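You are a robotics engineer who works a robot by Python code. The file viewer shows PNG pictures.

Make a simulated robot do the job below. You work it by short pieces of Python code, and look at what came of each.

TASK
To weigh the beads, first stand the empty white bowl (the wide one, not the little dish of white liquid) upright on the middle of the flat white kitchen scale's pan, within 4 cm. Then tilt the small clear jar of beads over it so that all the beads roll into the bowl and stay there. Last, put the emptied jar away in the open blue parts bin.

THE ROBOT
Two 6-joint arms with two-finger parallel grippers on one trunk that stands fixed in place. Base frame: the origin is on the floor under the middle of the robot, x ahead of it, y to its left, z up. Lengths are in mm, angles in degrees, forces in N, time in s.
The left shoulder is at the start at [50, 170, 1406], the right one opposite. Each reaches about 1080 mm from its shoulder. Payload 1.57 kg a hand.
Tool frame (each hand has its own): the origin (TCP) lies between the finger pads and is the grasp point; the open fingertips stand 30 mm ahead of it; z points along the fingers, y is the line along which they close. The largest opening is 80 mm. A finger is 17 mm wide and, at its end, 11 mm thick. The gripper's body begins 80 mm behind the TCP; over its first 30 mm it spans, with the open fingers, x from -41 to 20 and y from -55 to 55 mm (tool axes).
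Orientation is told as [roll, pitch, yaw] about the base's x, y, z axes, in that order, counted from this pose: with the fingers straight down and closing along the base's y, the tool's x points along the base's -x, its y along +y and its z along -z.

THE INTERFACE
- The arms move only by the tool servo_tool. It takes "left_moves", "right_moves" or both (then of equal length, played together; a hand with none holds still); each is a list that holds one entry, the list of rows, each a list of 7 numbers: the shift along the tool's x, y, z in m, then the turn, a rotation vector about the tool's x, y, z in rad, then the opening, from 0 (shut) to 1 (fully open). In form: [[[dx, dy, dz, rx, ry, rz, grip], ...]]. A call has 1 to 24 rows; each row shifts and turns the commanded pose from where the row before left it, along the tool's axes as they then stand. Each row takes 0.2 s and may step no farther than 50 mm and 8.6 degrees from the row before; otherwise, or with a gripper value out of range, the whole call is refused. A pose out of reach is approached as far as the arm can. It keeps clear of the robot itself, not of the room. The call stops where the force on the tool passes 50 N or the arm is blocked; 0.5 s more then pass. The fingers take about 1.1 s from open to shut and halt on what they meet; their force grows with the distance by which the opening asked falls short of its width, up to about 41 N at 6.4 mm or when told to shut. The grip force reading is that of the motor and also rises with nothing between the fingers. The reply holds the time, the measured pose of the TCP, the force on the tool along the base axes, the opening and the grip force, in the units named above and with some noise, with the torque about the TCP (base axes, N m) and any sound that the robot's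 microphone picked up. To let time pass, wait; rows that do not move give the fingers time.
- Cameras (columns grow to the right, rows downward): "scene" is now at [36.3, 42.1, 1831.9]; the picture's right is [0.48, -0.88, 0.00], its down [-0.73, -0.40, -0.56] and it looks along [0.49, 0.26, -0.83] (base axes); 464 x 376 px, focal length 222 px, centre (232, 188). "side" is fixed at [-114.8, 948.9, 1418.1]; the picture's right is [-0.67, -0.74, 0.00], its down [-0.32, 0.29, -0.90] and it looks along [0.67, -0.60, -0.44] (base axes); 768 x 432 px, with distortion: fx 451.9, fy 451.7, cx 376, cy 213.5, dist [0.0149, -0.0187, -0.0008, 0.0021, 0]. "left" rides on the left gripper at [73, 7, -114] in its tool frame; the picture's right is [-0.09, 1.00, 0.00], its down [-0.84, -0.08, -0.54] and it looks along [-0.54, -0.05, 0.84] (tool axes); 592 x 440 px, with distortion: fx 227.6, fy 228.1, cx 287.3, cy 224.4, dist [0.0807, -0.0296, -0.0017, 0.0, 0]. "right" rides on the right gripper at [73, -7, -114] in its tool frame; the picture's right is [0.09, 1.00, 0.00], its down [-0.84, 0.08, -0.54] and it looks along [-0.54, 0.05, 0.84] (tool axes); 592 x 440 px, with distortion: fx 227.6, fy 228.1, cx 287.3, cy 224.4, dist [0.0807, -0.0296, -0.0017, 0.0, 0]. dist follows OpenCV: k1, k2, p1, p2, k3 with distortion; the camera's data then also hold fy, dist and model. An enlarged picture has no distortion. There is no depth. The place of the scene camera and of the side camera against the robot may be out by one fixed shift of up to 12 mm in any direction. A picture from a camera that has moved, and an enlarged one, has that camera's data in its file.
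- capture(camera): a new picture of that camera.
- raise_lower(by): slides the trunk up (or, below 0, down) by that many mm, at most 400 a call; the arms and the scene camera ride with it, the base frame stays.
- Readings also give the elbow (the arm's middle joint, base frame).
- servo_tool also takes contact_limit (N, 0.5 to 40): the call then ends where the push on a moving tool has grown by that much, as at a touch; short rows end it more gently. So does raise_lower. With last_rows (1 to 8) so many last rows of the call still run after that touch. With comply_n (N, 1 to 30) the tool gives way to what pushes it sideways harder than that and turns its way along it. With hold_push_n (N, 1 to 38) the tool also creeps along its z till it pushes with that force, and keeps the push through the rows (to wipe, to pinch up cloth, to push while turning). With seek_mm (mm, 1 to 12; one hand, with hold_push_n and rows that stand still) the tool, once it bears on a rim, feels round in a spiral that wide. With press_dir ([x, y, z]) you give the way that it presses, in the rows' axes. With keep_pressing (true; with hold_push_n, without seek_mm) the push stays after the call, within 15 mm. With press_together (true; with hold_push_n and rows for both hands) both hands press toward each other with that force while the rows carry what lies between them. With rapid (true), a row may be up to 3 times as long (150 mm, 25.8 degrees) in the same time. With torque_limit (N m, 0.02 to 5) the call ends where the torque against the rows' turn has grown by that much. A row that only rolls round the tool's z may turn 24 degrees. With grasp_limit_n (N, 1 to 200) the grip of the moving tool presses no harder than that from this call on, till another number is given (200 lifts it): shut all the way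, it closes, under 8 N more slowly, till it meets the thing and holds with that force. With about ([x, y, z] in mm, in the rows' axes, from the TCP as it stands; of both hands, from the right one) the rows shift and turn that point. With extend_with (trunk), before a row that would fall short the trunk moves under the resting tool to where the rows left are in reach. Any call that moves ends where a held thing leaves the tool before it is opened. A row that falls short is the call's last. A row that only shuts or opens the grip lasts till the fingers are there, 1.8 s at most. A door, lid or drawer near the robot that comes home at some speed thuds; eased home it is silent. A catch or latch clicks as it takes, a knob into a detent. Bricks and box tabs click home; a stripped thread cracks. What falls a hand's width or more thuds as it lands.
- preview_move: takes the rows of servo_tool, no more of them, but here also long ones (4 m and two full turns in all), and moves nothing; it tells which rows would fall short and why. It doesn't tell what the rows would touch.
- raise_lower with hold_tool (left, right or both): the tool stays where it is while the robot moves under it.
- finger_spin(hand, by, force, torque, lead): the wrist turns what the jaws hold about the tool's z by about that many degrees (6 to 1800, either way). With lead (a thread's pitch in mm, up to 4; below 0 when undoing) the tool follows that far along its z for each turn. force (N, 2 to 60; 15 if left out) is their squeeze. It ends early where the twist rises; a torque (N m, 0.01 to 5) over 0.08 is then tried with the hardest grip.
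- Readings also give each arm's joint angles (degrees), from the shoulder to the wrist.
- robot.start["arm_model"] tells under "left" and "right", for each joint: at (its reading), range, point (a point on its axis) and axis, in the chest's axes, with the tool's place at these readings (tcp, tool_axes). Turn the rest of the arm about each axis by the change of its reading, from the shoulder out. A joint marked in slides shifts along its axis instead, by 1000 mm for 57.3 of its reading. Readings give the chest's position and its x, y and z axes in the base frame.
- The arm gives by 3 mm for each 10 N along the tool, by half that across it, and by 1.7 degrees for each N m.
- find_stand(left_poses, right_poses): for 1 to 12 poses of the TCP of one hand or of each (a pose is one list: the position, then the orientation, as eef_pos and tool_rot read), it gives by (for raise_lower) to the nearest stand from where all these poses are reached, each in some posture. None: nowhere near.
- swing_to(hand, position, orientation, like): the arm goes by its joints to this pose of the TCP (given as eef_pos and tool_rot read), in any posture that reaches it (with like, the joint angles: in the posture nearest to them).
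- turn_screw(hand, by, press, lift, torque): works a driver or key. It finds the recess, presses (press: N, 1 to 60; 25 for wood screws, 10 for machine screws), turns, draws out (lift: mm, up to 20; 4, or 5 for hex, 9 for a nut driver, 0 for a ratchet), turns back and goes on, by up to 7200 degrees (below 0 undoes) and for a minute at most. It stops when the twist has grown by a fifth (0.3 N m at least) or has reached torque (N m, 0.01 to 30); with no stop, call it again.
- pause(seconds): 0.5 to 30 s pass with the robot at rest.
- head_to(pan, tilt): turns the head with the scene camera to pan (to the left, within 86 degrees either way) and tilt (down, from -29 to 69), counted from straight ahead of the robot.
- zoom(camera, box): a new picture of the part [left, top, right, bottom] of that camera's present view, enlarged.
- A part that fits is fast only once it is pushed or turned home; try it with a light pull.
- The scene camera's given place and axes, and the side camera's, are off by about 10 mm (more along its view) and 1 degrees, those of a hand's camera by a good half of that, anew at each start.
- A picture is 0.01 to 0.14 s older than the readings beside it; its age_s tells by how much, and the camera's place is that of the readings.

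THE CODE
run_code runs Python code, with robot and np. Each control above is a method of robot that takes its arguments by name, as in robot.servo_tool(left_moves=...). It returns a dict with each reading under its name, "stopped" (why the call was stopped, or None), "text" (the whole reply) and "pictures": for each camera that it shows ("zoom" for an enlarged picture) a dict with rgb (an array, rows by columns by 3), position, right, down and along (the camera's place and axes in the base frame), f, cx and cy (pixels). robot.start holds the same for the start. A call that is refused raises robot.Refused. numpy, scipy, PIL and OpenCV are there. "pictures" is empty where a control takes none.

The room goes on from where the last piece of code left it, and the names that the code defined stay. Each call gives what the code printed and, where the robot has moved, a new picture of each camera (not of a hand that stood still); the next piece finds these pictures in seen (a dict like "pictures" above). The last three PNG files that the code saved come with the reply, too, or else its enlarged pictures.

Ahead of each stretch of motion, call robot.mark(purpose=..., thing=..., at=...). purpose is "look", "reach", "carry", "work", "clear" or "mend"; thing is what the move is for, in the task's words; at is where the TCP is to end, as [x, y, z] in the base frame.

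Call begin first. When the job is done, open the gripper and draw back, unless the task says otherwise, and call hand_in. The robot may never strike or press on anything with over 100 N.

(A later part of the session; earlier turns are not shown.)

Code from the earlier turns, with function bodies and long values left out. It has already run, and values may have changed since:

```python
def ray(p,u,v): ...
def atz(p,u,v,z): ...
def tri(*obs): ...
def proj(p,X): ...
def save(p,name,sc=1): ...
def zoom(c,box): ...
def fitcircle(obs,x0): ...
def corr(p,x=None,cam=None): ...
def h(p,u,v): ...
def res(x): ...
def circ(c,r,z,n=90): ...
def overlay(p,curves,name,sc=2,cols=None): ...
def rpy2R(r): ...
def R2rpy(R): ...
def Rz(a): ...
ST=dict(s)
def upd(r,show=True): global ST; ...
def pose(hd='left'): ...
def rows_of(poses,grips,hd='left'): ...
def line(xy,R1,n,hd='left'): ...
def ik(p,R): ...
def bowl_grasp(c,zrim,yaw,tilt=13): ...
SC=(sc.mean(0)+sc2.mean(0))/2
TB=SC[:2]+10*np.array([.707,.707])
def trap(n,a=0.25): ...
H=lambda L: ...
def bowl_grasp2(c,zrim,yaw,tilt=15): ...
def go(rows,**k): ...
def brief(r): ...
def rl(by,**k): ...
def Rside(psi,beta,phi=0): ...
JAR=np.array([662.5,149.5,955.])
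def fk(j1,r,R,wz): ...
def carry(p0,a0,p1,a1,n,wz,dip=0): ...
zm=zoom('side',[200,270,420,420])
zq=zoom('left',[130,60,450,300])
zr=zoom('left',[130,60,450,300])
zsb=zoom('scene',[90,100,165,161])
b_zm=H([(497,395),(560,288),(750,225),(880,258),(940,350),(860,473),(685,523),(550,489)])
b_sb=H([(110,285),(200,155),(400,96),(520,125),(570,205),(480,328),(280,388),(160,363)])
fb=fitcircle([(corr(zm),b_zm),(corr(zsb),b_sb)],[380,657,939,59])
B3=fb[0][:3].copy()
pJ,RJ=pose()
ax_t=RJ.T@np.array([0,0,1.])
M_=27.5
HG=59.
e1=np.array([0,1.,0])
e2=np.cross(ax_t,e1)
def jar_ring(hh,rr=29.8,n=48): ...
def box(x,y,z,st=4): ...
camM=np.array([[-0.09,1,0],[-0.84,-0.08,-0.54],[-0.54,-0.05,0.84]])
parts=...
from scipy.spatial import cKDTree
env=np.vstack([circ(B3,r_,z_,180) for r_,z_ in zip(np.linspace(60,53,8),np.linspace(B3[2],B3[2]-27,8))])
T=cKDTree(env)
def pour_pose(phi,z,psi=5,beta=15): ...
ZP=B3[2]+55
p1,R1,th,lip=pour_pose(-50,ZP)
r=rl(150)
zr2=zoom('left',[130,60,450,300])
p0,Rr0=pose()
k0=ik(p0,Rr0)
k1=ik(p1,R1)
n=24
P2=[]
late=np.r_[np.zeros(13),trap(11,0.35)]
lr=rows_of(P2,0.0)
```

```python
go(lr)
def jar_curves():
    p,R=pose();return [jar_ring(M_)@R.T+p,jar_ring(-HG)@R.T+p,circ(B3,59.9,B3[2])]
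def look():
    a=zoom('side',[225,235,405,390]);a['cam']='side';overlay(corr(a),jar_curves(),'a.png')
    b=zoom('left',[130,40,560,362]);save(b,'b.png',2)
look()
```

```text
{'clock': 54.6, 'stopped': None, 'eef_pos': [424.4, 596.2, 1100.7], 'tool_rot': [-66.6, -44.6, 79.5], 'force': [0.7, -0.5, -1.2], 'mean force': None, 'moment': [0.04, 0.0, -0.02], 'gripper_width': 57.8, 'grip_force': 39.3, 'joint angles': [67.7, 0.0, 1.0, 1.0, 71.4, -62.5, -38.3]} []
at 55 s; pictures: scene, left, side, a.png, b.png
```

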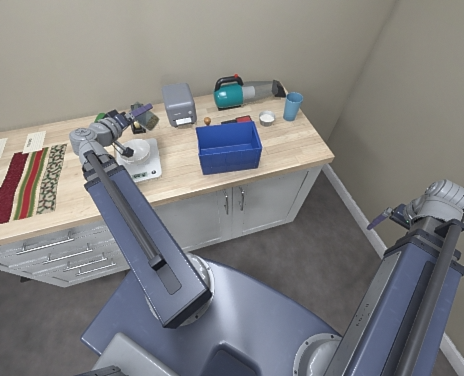

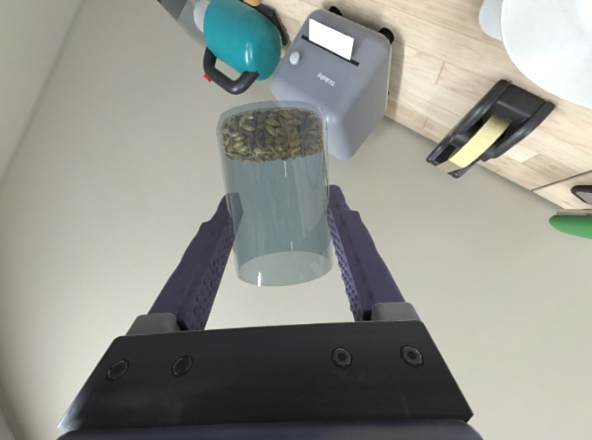

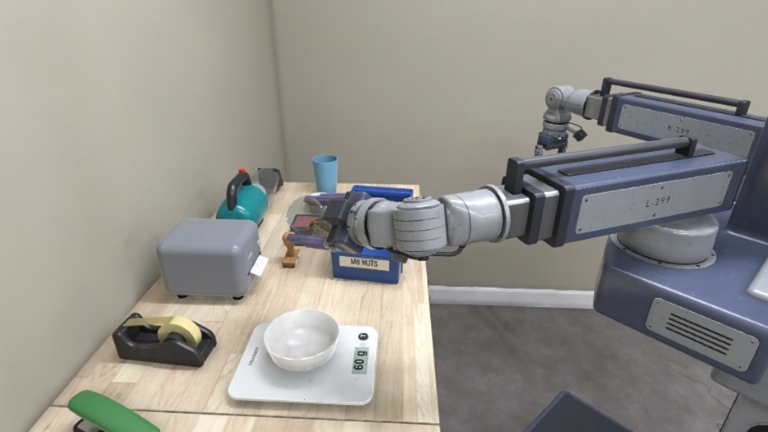

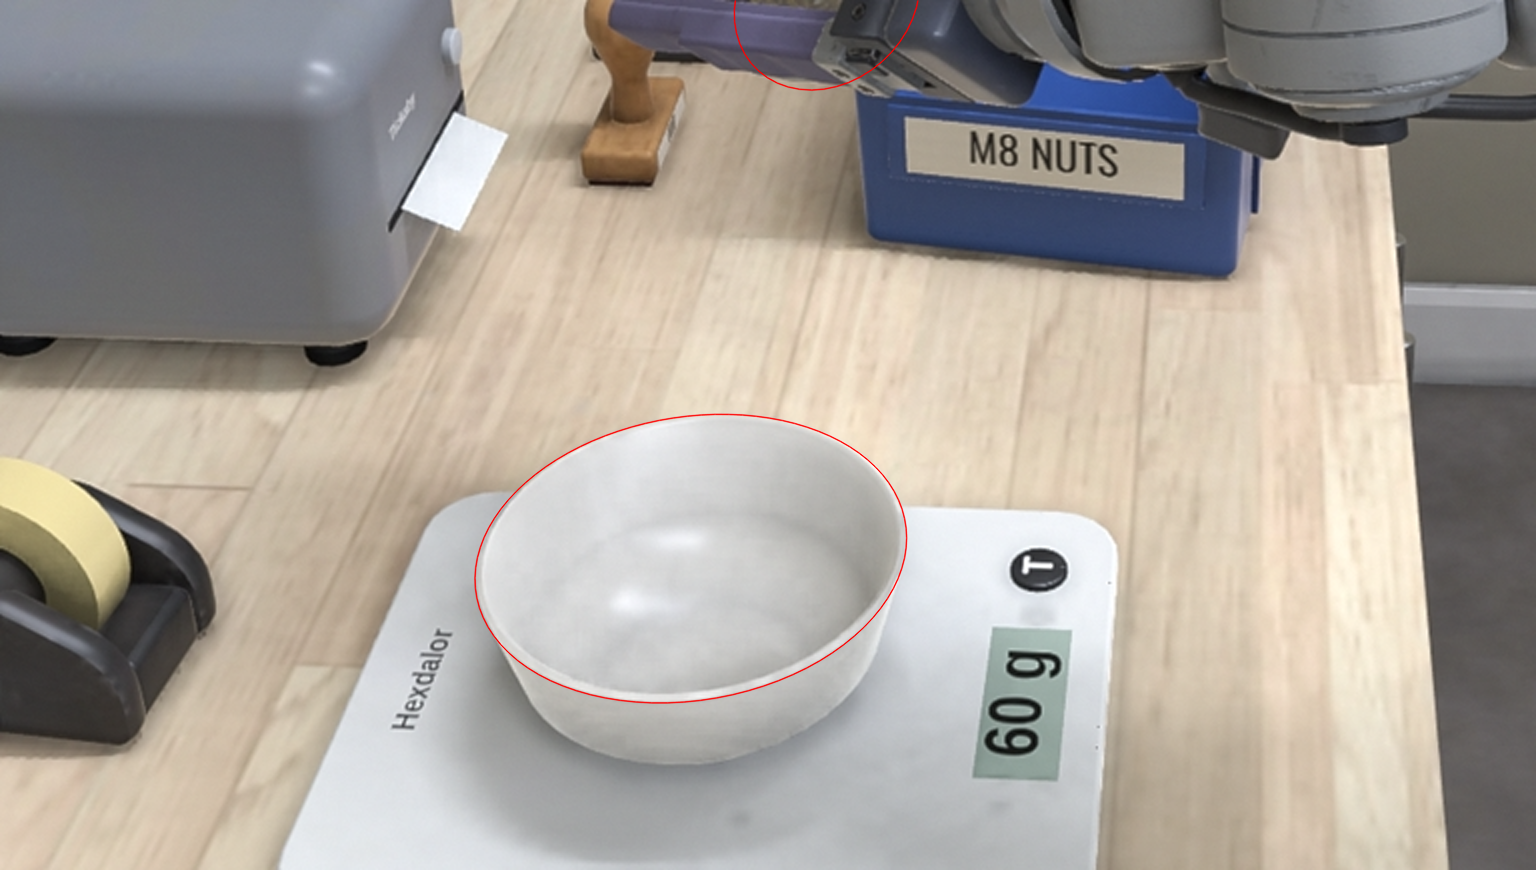

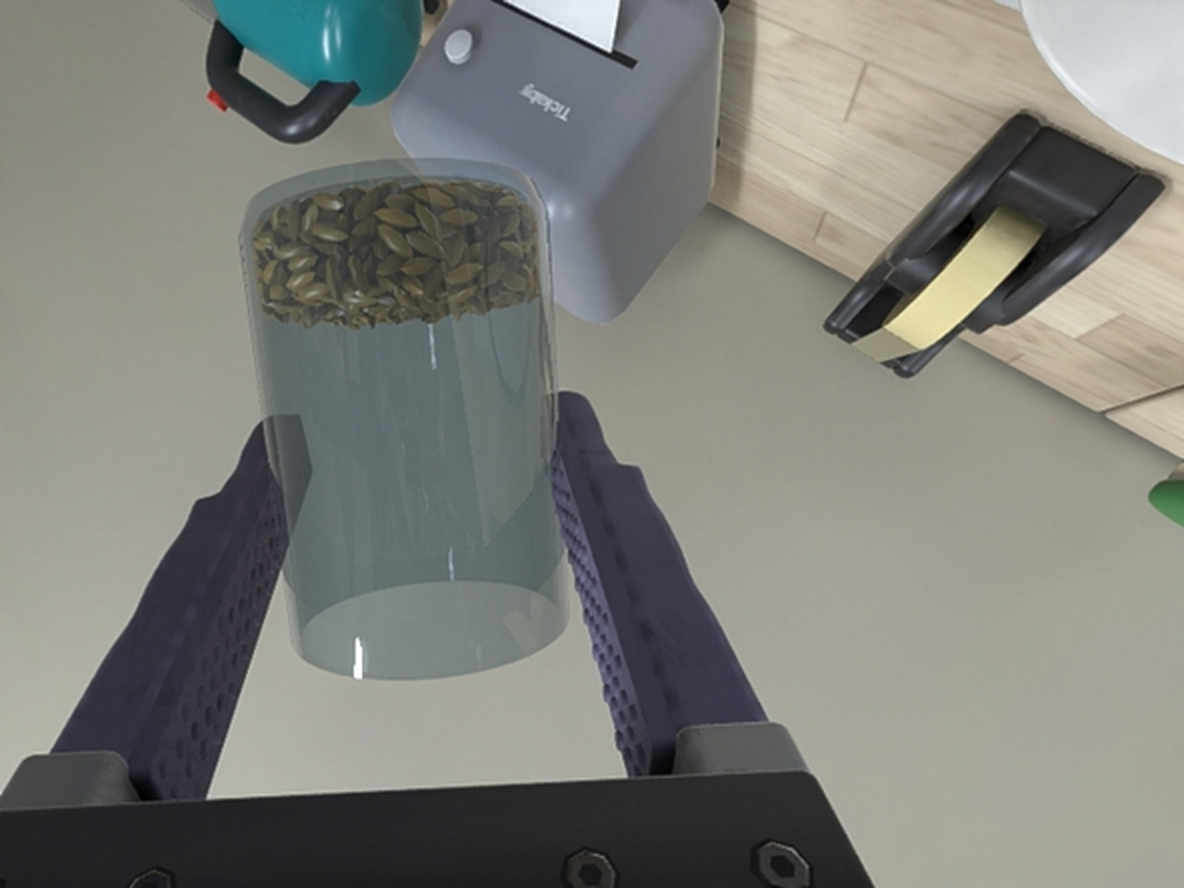

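```python
print(ST['text'])
print(P2[-1][0],R2rpy(P2[-1][1]),P2[-1][0]+P2[-1][1]@[73,7,-114])
p,R=pose();print(p+R@[73,7,-114]);print(seen['left']['position'],robot.capture(camera='left')['pictures']['left']['position'])
```

```text
clock: 54.6
left_eef_pos: [424.4, 596.2, 1100.7]
left_tool_rot: [-66.6, -44.6, 79.5]
left_force: [0.7, -0.5, -1.2]
left_moment: [0.04, 0.0, -0.02]
left_gripper_width: 57.8
left_grip_force: 39.3
left_joint angles: [67.7, 0.0, 1.0, 1.0, 71.4, -62.5, -38.3]
left_elbow: [178.5, 477.0, 1167.6]
left hand out of reach, approached as far as the arm can: row 22 (row 22: the arm can't take that pose from this posture; short by 9.0 mm and 3.0 degrees)
right_eef_pos: [479.3, -270.9, 944.1]
right_tool_rot: [0.3, 0.0, -12.8]
right_force: [-0.5, 0.9, -0.1]
right_moment: [-0.04, 0.0, 0.0]
right_gripper_width: 79.9
right_grip_force: 0.1
right_joint angles: [13.4, 0.0, 0.6, 1.8, 0.3, -89.9, -0.6]
right_elbow: [383.4, -250.1, 1164.8]
left joints allow a turn about the tool's z of: [130.0, -210.0]
trunk travel left (down, up): [-669.0, 301.0]
chest position: [-0.0, 0.4, 1164.0]
chest axes: [[1.0, 0.0001, 0.0001], [-0.0001, 1.0, -0.0004], [-0.0001, 0.0004, 1.0]]
head pan, tilt: [28.5, 56.2]
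[ 403.25381688  600.27039421 1106.55981008] [-70.72103959 -38.38080189  82.74706276] [ 284.55792769  538.26769576 1085.56097027]
[ 304.35099597  537.84304806 1077.10544997]
[ 304.7  537.4 1077.1] [ 304.7  537.4 1077.1]
at 55 s; pictures: none, as the robot has not moved
```

```python
def angs(R):
    t=R[:,2];psi=np.degrees(np.arctan2(t[1],t[0]));beta=-np.degrees(np.arcsin(t[2]))
    B=Rside(psi,beta).T@R;return np.array([psi,beta,np.degrees(np.arctan2(B[1,0],B[0,0]))])
p,R=pose();print(angs(R),ik(p,R))
for q in P2[-5:]: print(q[0].round(1),angs(q[1]).round(1))
def pvw(rows): return robot.preview_move(left_moves=[[[float(x) for x in q] for q in rows]])['text'][:170]
u=np.array([np.cos(np.radians(67.7)),np.sin(np.radians(67.7)),0])
print('zero',pvw([[0]*7]))
print('in',pvw([[*(R.T@(-u*0.05)),0,0,0,0]]))
for dz in(-6,-3,-2,-1,1,2,3,6): print(dz,pvw([[*(R.T@np.array([0,0,dz/1000])),0,0,0,0]]))
for dd in(50,100,200): print('out',dd,pvw([[*(R.T@(u*dd/1000)),0,0,0,0]]))
```

```text
[  6.40133908  16.42617273 -42.94307129] [  67.8  435.    71.4  -62.7  -38.3 1162.9]
[ 456.9  580.2 1097.4] [  7.9  17.5 -34.1]
[ 435.3  589.5 1100.9] [  6.7  16.5 -40.1]
[ 418.2  595.7 1103.8] [  5.8  15.7 -45.3]
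[ 407.1  599.2 1105.8] [  5.2  15.2 -48.8]
[ 403.3  600.3 1106.6] [  5.  15. -50.]
zero every row is in reach
in left hand would fall short: row 1 (row 1: joint 2, 3 at its end (1 is at the shoulder); short by 23.0 mm and 0.0 degrees; no clear posture reaches the last pose from here
-6 left hand would fall short: row 1 (row 1: the arm can't take that pose from this posture; short by 5.0 mm and 0.0 degrees; no clear posture reaches the last pose from her
-3 every row is in reach
-2 every row is in reach
-1 every row is in reach
1 every row is in reach
2 every row is in reach
3 every row is in reach
6 left hand would fall short: row 1 (row 1: the arm can't take that pose from this posture; short by 6.0 mm and 0.0 degrees; no clear posture reaches the last pose from her
out 50 every row is in reach
out 100 every row is in reach
out 200 every row is in reach
at 55 s; pictures: scene, side
```

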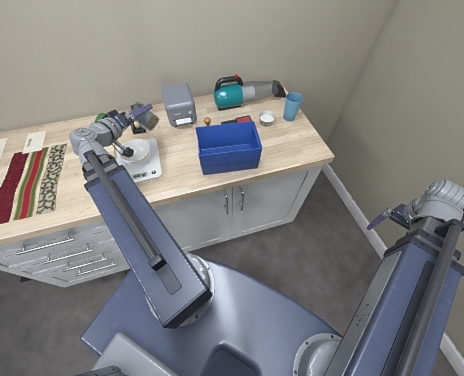

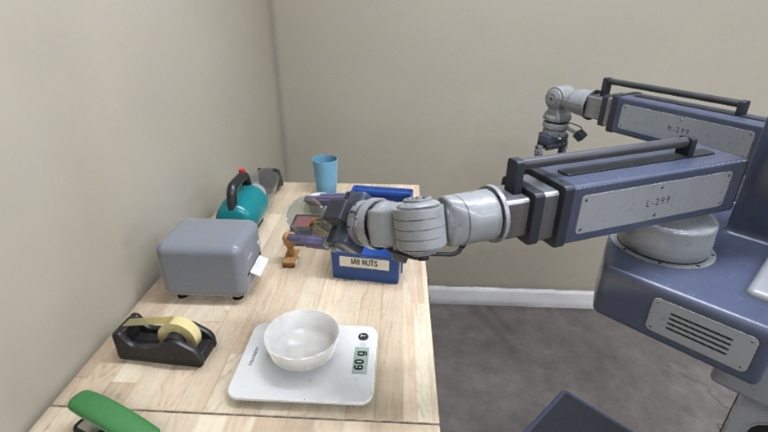

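```python
PSI,BETA,phi0=angs(pose()[1])
def clear(p,R): return {k:round(T.query(v@R.T+p)[0].min()) for k,v in parts.items()}
def pour_path(phis,z,blend=8):
    p,R=pose();ph=angs(R)[2];off=p[:2]-pour_pose(ph,z,PSI,BETA)[0][:2];out=[]
    w=np.r_[1-trap(blend,0.4),np.zeros(len(phis))]
    for f,k in zip(phis,w):
        q,Q,th,lip=pour_pose(f,z,PSI,BETA);q[:2]+=off*k;out.append((q,Q))
    return out
p,R=pose();print(clear(np.r_[p[:2],ZP],R))
phis=phi0-np.cumsum([2,4,5,5,5,4.5,4,3.5,3,2.5,2,2,2,2,1.5])
PP=pour_path(phis,ZP)
for f,(q,Q) in zip(phis,PP): print(round(f),q.round(),clear(q,Q))
robot.mark(purpose='carry',thing='small clear jar of beads',at=[float(p[0]),float(p[1]),float(ZP)])
if min(min(clear(*q).values()) for q in PP)>=6 and min(clear(np.r_[p[:2],ZP],R).values())>=6:
    r=rl(ZP-p[2]);look()
```

```text
{'jar': 17, 'fing': 17, 'body': 35, 'cam': 77}
-45 [424. 596. 994.] {'jar': 18, 'fing': 16, 'body': 35, 'cam': 79}
-49 [421. 597. 994.] {'jar': 19, 'fing': 15, 'body': 36, 'cam': 84}
-54 [418. 598. 994.] {'jar': 19, 'fing': 13, 'body': 37, 'cam': 89}
-59 [414. 599. 994.] {'jar': 19, 'fing': 11, 'body': 39, 'cam': 94}
-64 [410. 602. 994.] {'jar': 19, 'fing': 9, 'body': 40, 'cam': 98}
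-68 [406. 605. 994.] {'jar': 19, 'fing': 8, 'body': 41, 'cam': 102}
-72 [404. 607. 994.] {'jar': 19, 'fing': 8, 'body': 42, 'cam': 104}
-76 [403. 609. 994.] {'jar': 20, 'fing': 7, 'body': 42, 'cam': 106}
-79 [402. 611. 994.] {'jar': 21, 'fing': 7, 'body': 41, 'cam': 107}
-81 [402. 613. 994.] {'jar': 21, 'fing': 7, 'body': 40, 'cam': 108}
-83 [402. 614. 994.] {'jar': 22, 'fing': 8, 'body': 40, 'cam': 109}
-85 [402. 615. 994.] {'jar': 22, 'fing': 8, 'body': 39, 'cam': 109}
-87 [401. 616. 994.] {'jar': 23, 'fing': 8, 'body': 38, 'cam': 110}
-89 [401. 618. 994.] {'jar': 23, 'fing': 8, 'body': 37, 'cam': 111}
-91 [401. 619. 994.] {'jar': 23, 'fing': 8, 'body': 36, 'cam': 111}
{'clock': 56.4, 'stopped': None, 'eef_pos': [424.1, 595.2, 994.8], 'tool_rot': [-66.6, -44.6, 79.5], 'force': [-0.5, -0.6, -0.6], 'mean force': None, 'moment': [0.02, 0.05, -0.03], 'gripper_width': 58.0, 'grip_force': 39.1, 'joint angles': [67.7, 0.0, 1.0, 1.0, 71.4, -62.5, -38.3]} []
at 56 s; pictures: scene, right, left, side, a.png, b.png
```

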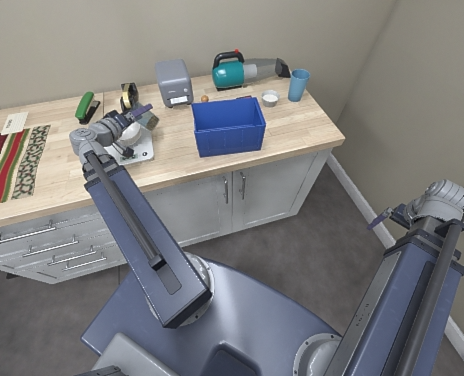

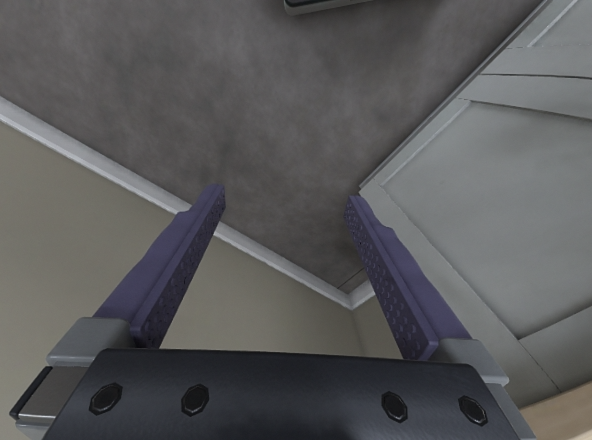

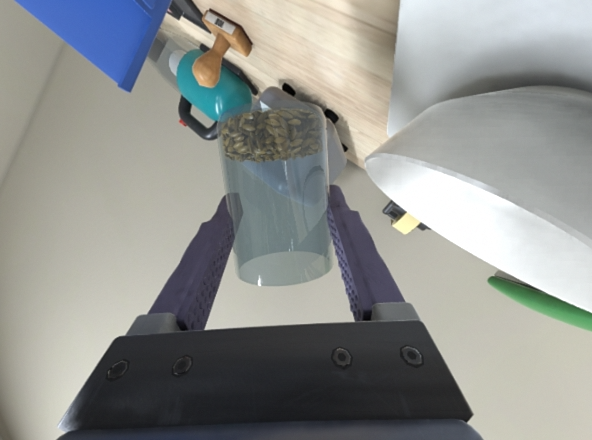

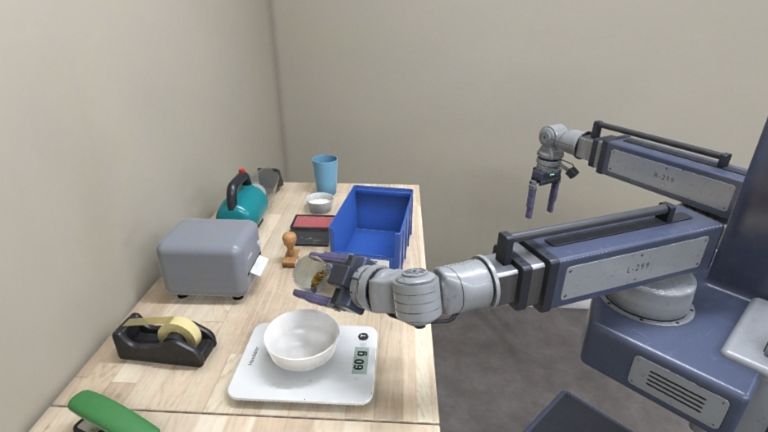

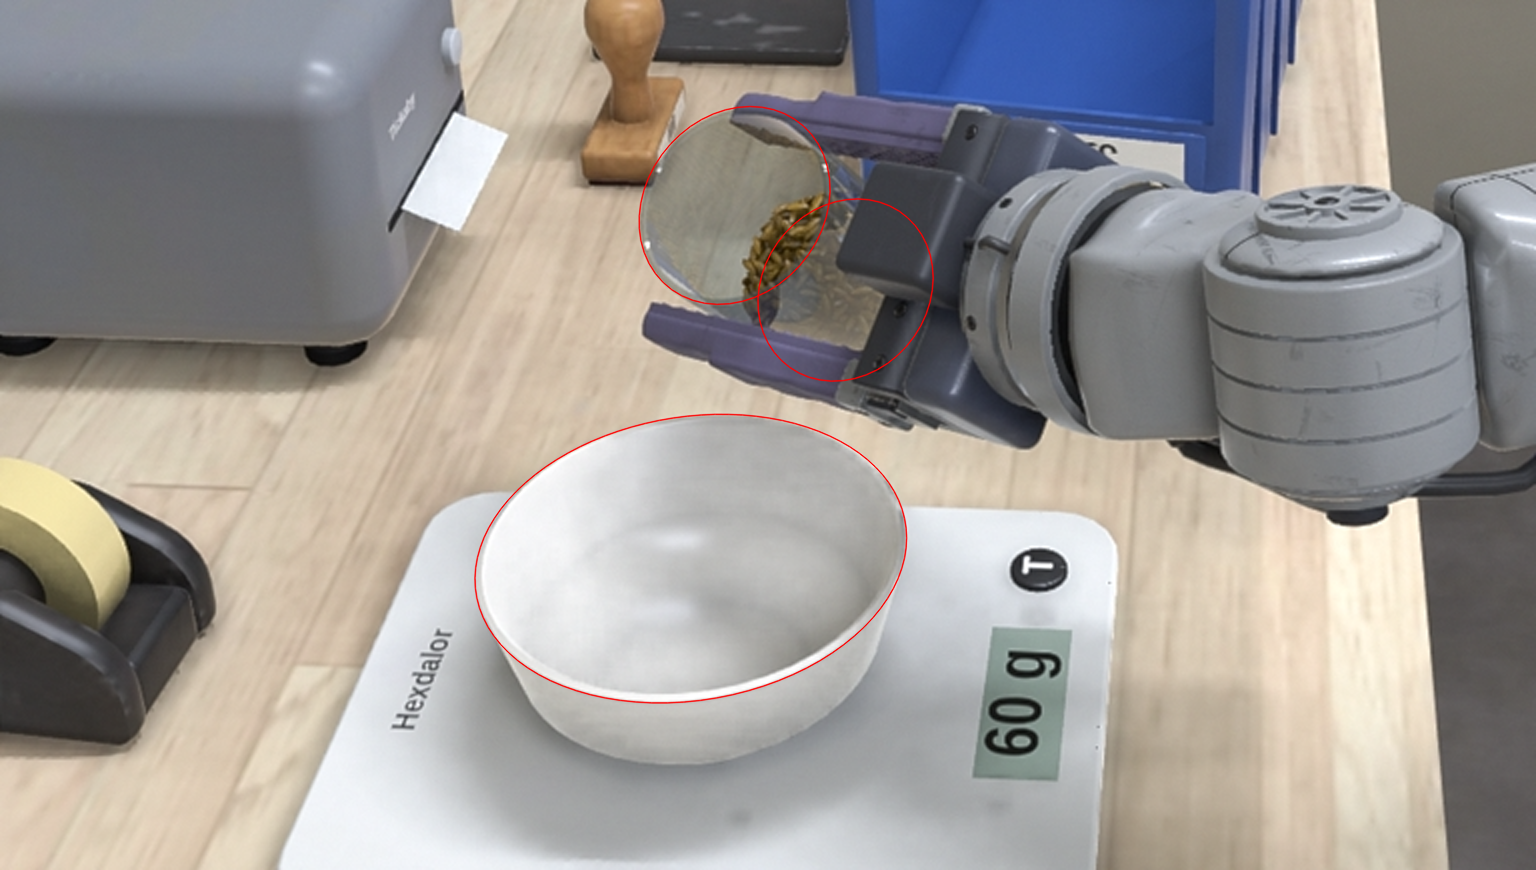

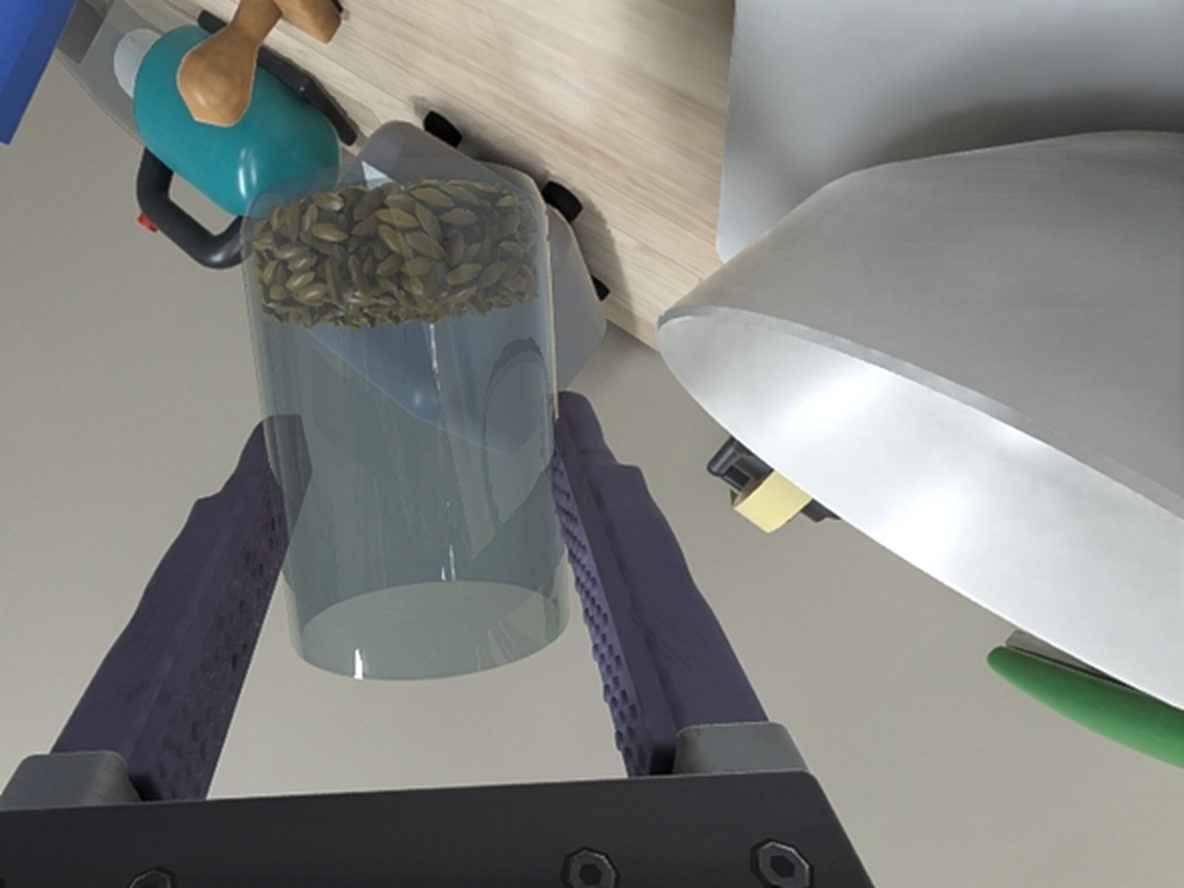

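```python
def go(rows,**k):
    pv=robot.preview_move(left_moves=[rows])['text']
    if 'every row' not in pv: raise RuntimeError(pv)
    r=upd(robot.servo_tool(left_moves=[rows],**k),False);brief(r)
    if r['stopped'] or 'out of reach' in r['text']: raise RuntimeError(r['text'])
    return r
z=pose()[0][2]
robot.mark(purpose='work',thing='small clear jar of beads',at=[round(float(x),1) for x in pour_pose(-150,z,PSI,BETA)[0]])
go(rows_of(pour_path(phis,z),0.0));print(angs(pose()[1]))
look()
```

```text
left 15 rows; max step 4.9 5.0
{'clock': 59.6, 'stopped': None, 'eef_pos': [402.0, 620.3, 995.1], 'tool_rot': [-73.4, 1.1, 96.3], 'force': [0.7, -0.1, -0.2], 'mean force': None, 'moment': [0.02, -0.01, -0.01], 'gripper_width': 58.0, 'grip_force': 40.4, 'joint angles': [71.6, 0.0, 1.4, 1.4, 72.0, -66.7, 8.4]} []
[  5.97209948  16.59685228 -91.14782644]
at 60 s; pictures: scene, left, side, a.png, b.png
```

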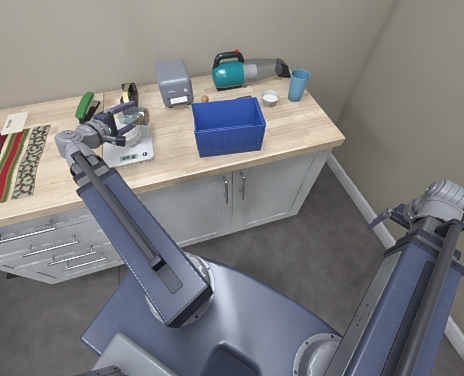

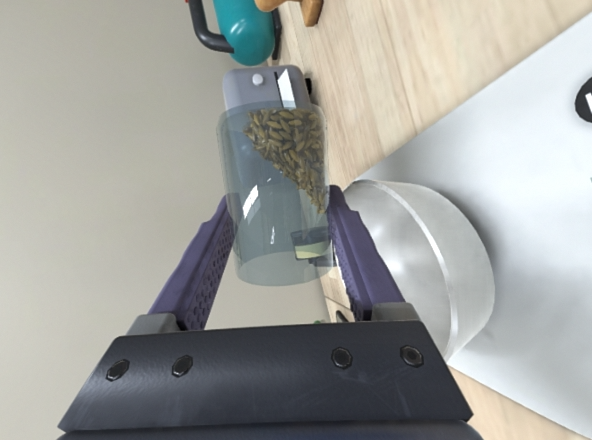

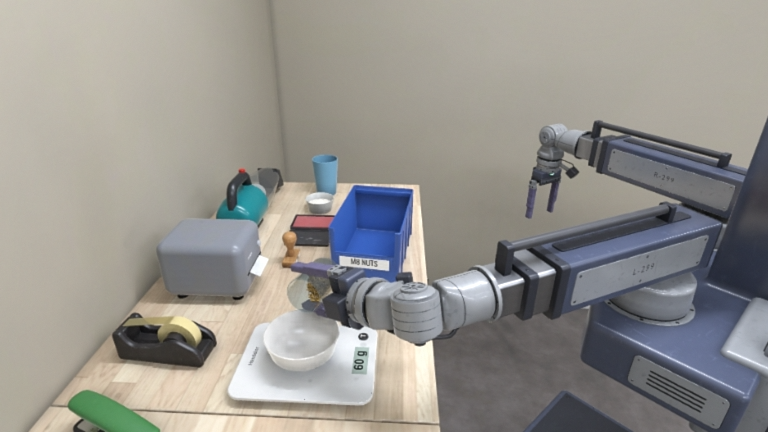

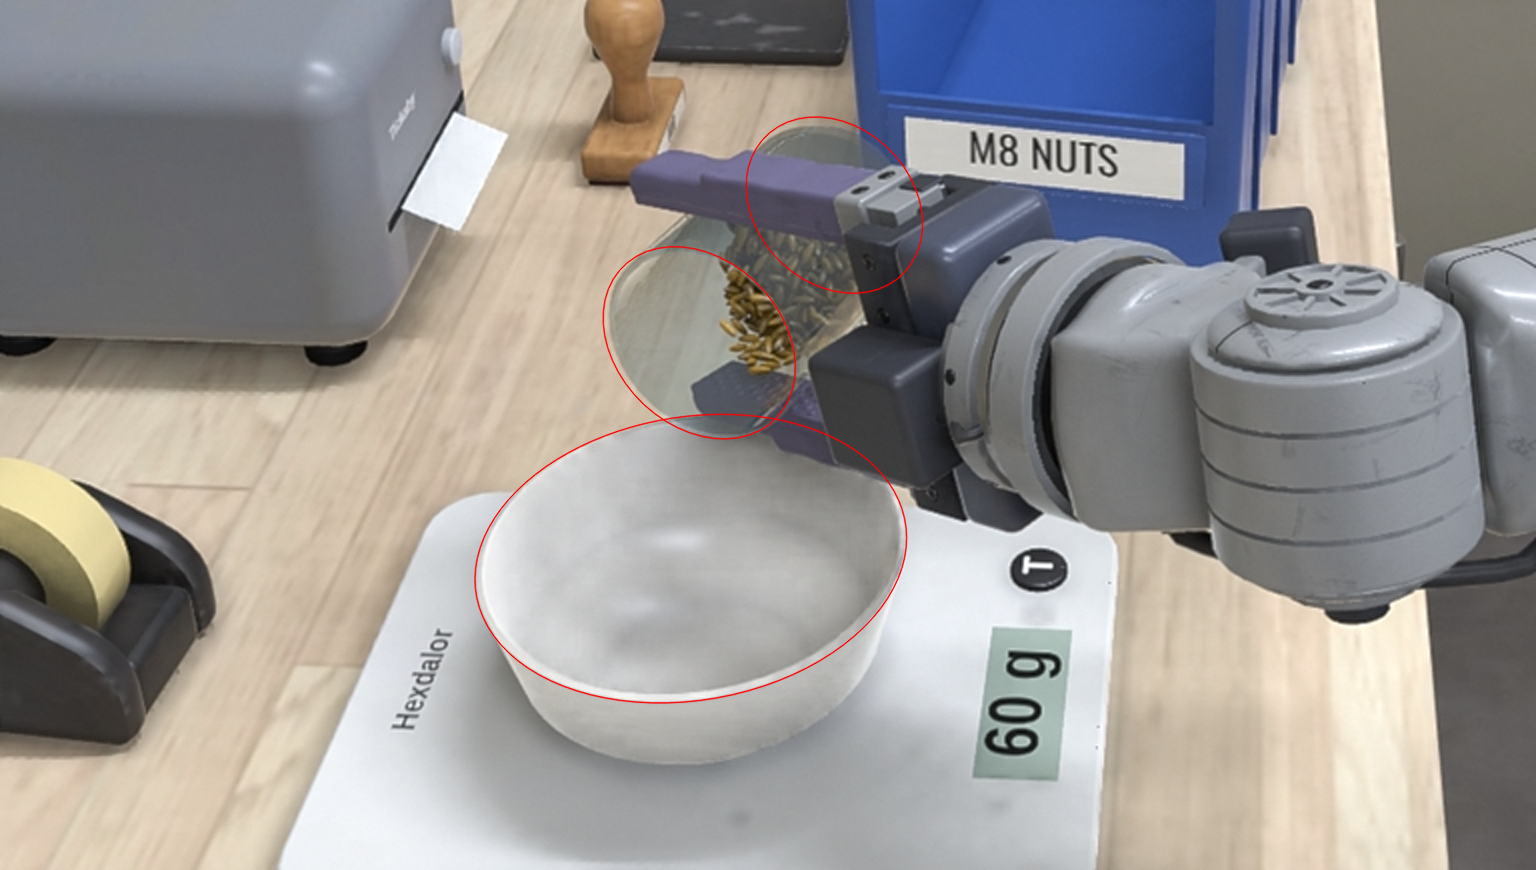

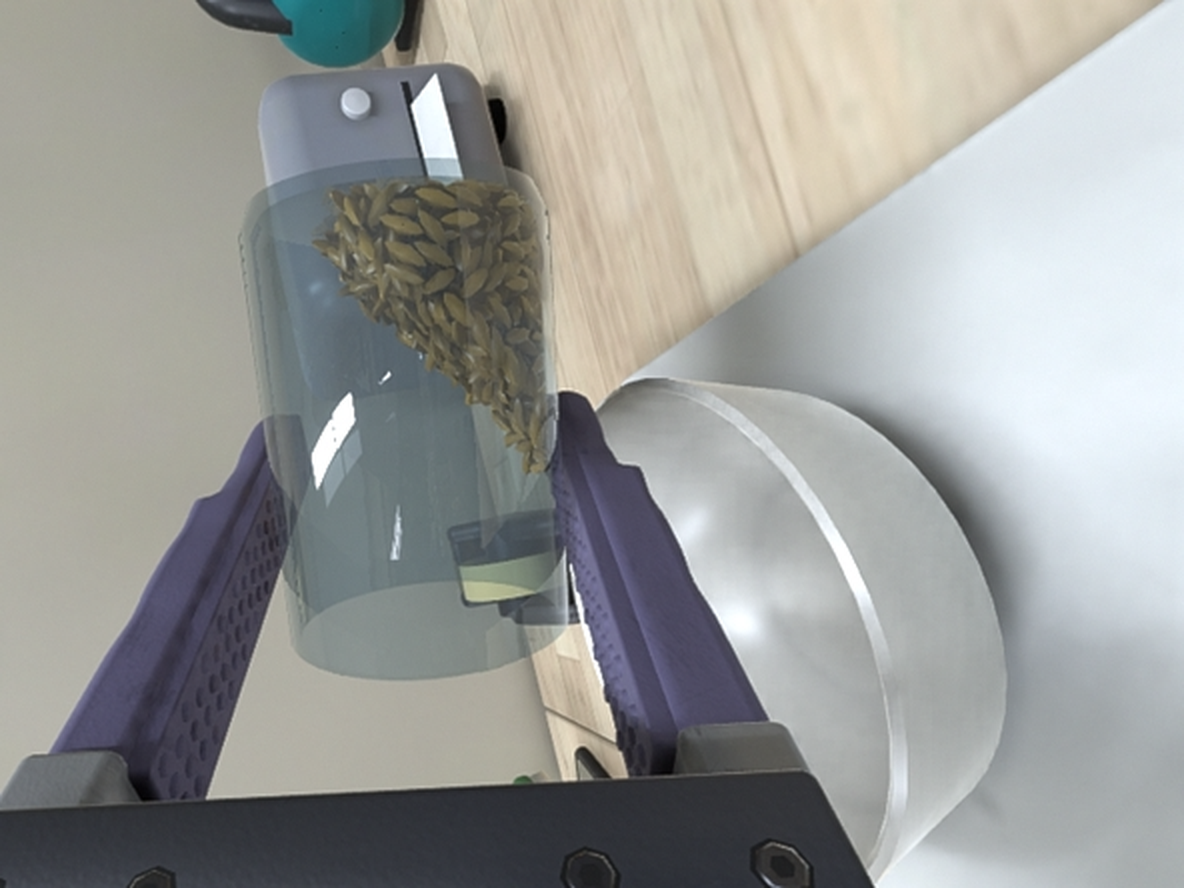

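```python
PSI,BETA,phi0=angs(pose()[1]);z=pose()[0][2]
phis=phi0-np.cumsum([1.5,2.5,2.5,2,2]+[1.4]*19)
PP=pour_path(phis,z);print(min(min(clear(*q).values()) for q in PP))
go(rows_of(PP,0.0));print(angs(pose()[1]),np.degrees(np.arccos((pose()[1]@ax_t)[2])))
look()
```

```text
10
left 24 rows; max step 1.6 2.5
{'clock': 65.3, 'stopped': None, 'eef_pos': [394.6, 640.3, 994.5], 'tool_rot': [-69.5, 36.4, 108.3], 'force': [1.3, -0.6, -0.9], 'mean force': None, 'moment': [-0.02, 0.01, -0.02], 'gripper_width': 58.0, 'grip_force': 39.1, 'joint angles': [73.3, 0.0, 1.9, 1.9, 72.4, -68.4, 44.7]} []
[   5.79041231   16.37242609 -128.2066199 ] 116.0840187856804
at 66 s; pictures: scene, left, side, a.png, b.png
```

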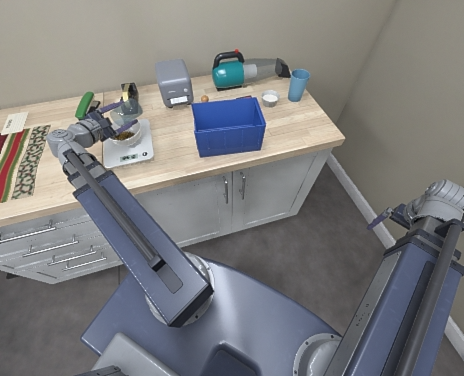

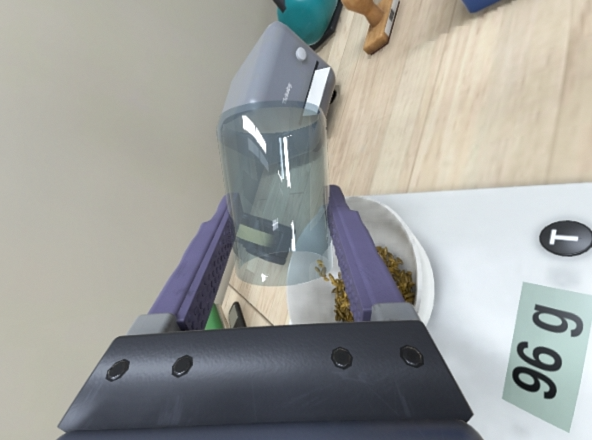

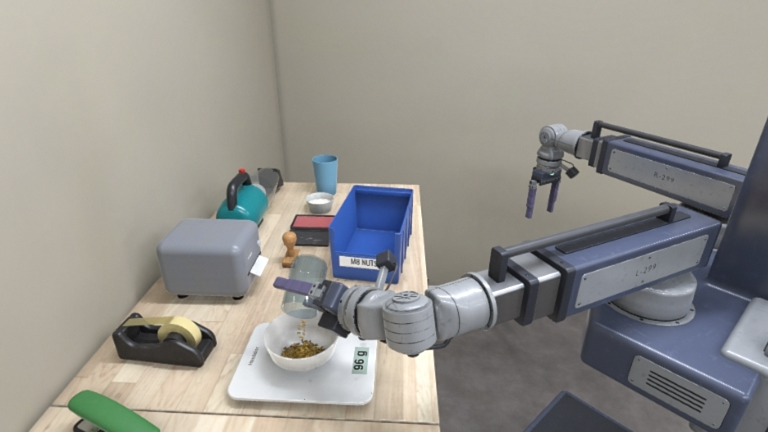

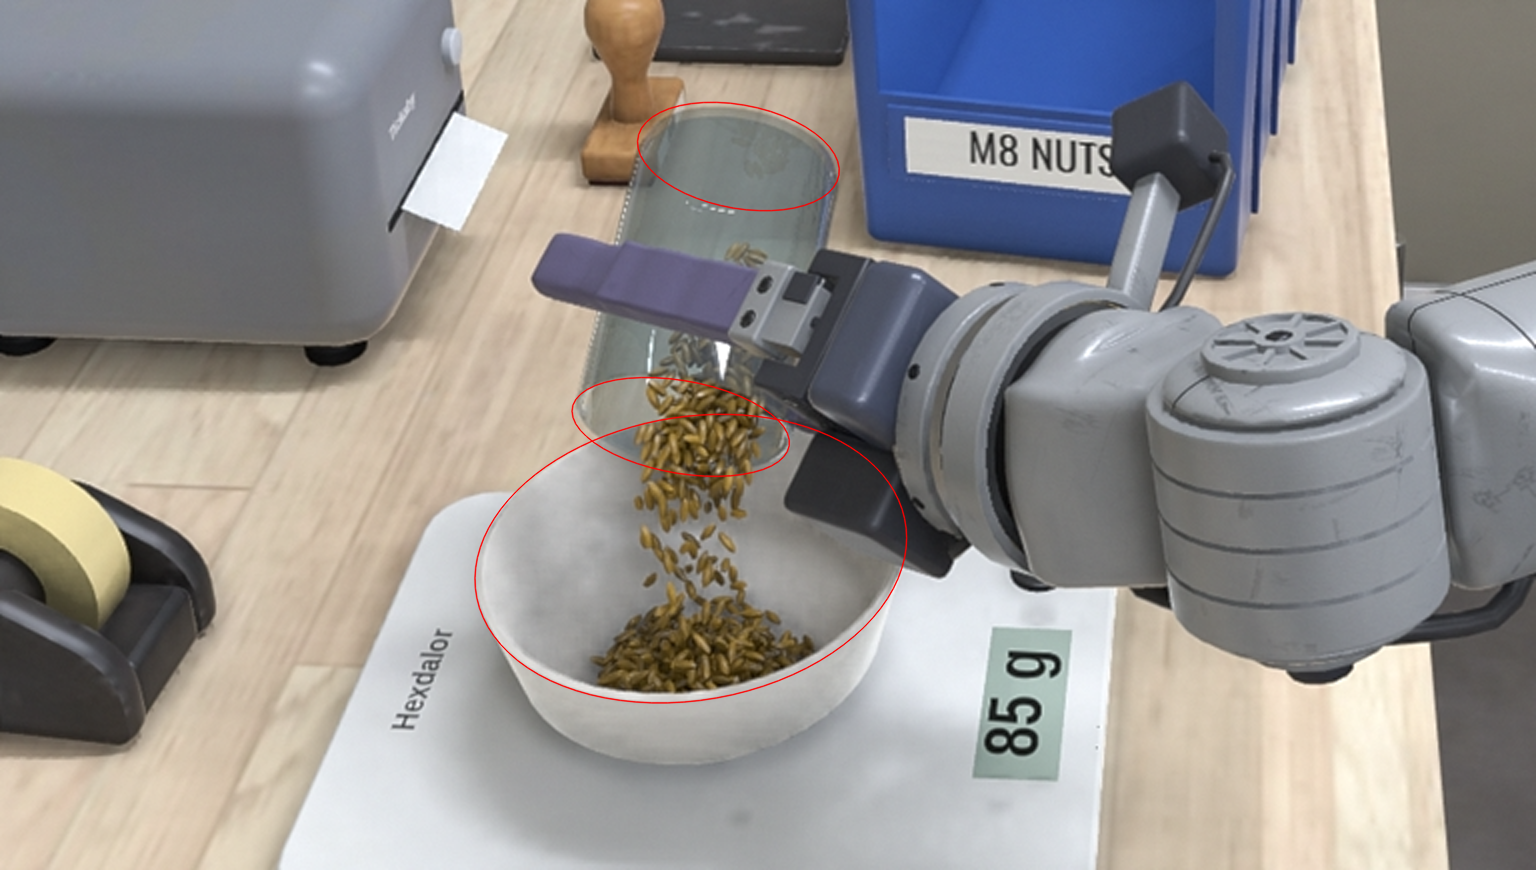

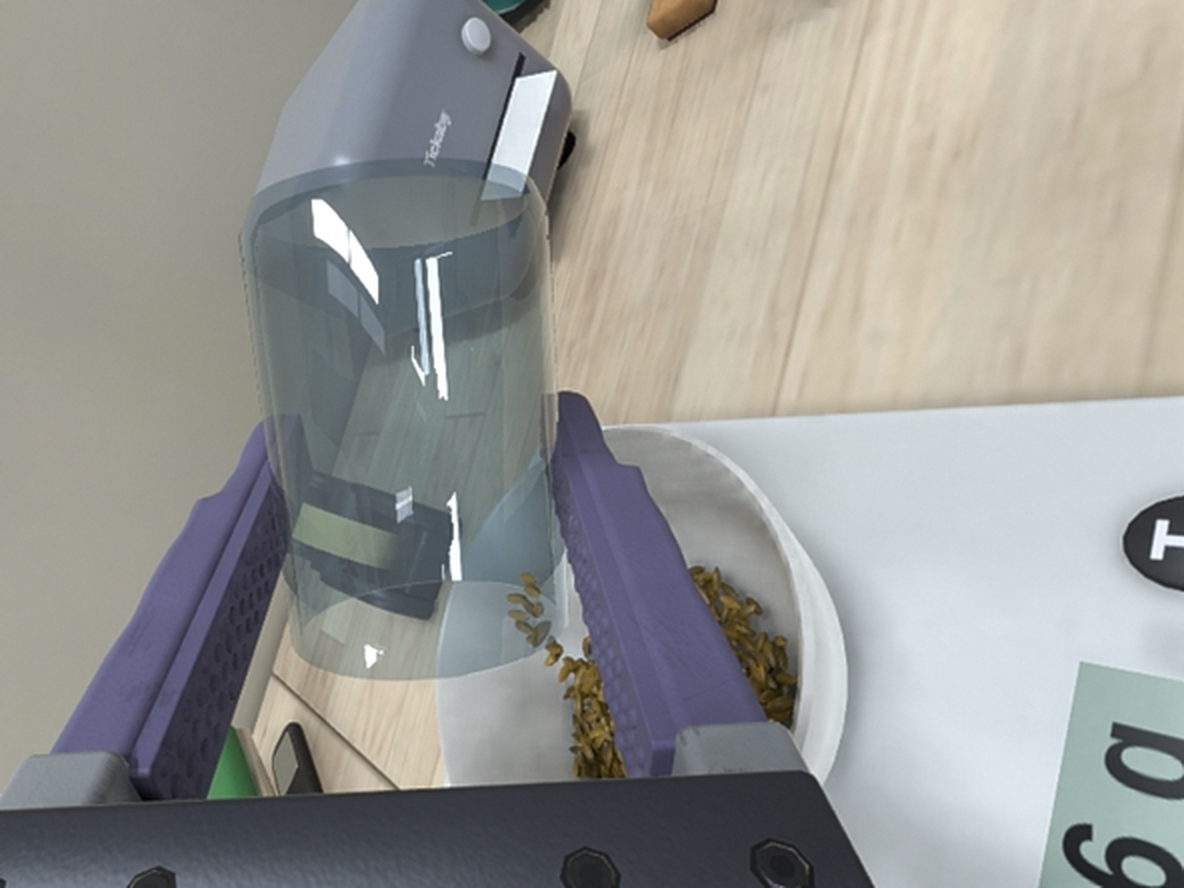

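```python
PSI,BETA,phi0=angs(pose()[1]);z=pose()[0][2]
phis=phi0-np.cumsum([2,3,4,4,4,3,1,0,0])
PP=pour_path(phis,z,6)
go(rows_of(PP,0.0));print(angs(pose()[1]),np.degrees(np.arccos((pose()[1]@ax_t)[2])))
a=zoom('side',[190,235,450,420]);save(a,'a.png',2)
b=zoom('left',[170,80,470,340]);save(b,'b.png',2)
c=zoom('scene',[85,90,175,175]);save(c,'c.png',2)
```

```text
left 9 rows; max step 2.9 4.0
{'clock': 68.5, 'stopped': None, 'eef_pos': [386.4, 651.5, 994.4], 'tool_rot': [-60.4, 55.4, 121.2], 'force': [-0.1, -0.2, -0.9], 'mean force': [-0.21, 0.21, -0.23], 'moment': [-0.03, -0.04, 0.02], 'gripper_width': 57.8, 'grip_force': 38.4, 'joint angles': [74.5, 0.0, 2.2, 2.2, 72.5, -69.3, 65.4]} []
[   6.13890199   16.2889621  -149.04364303] 130.67751145418393
at 69 s; pictures: scene, left, side, a.png, b.png, c.png
```

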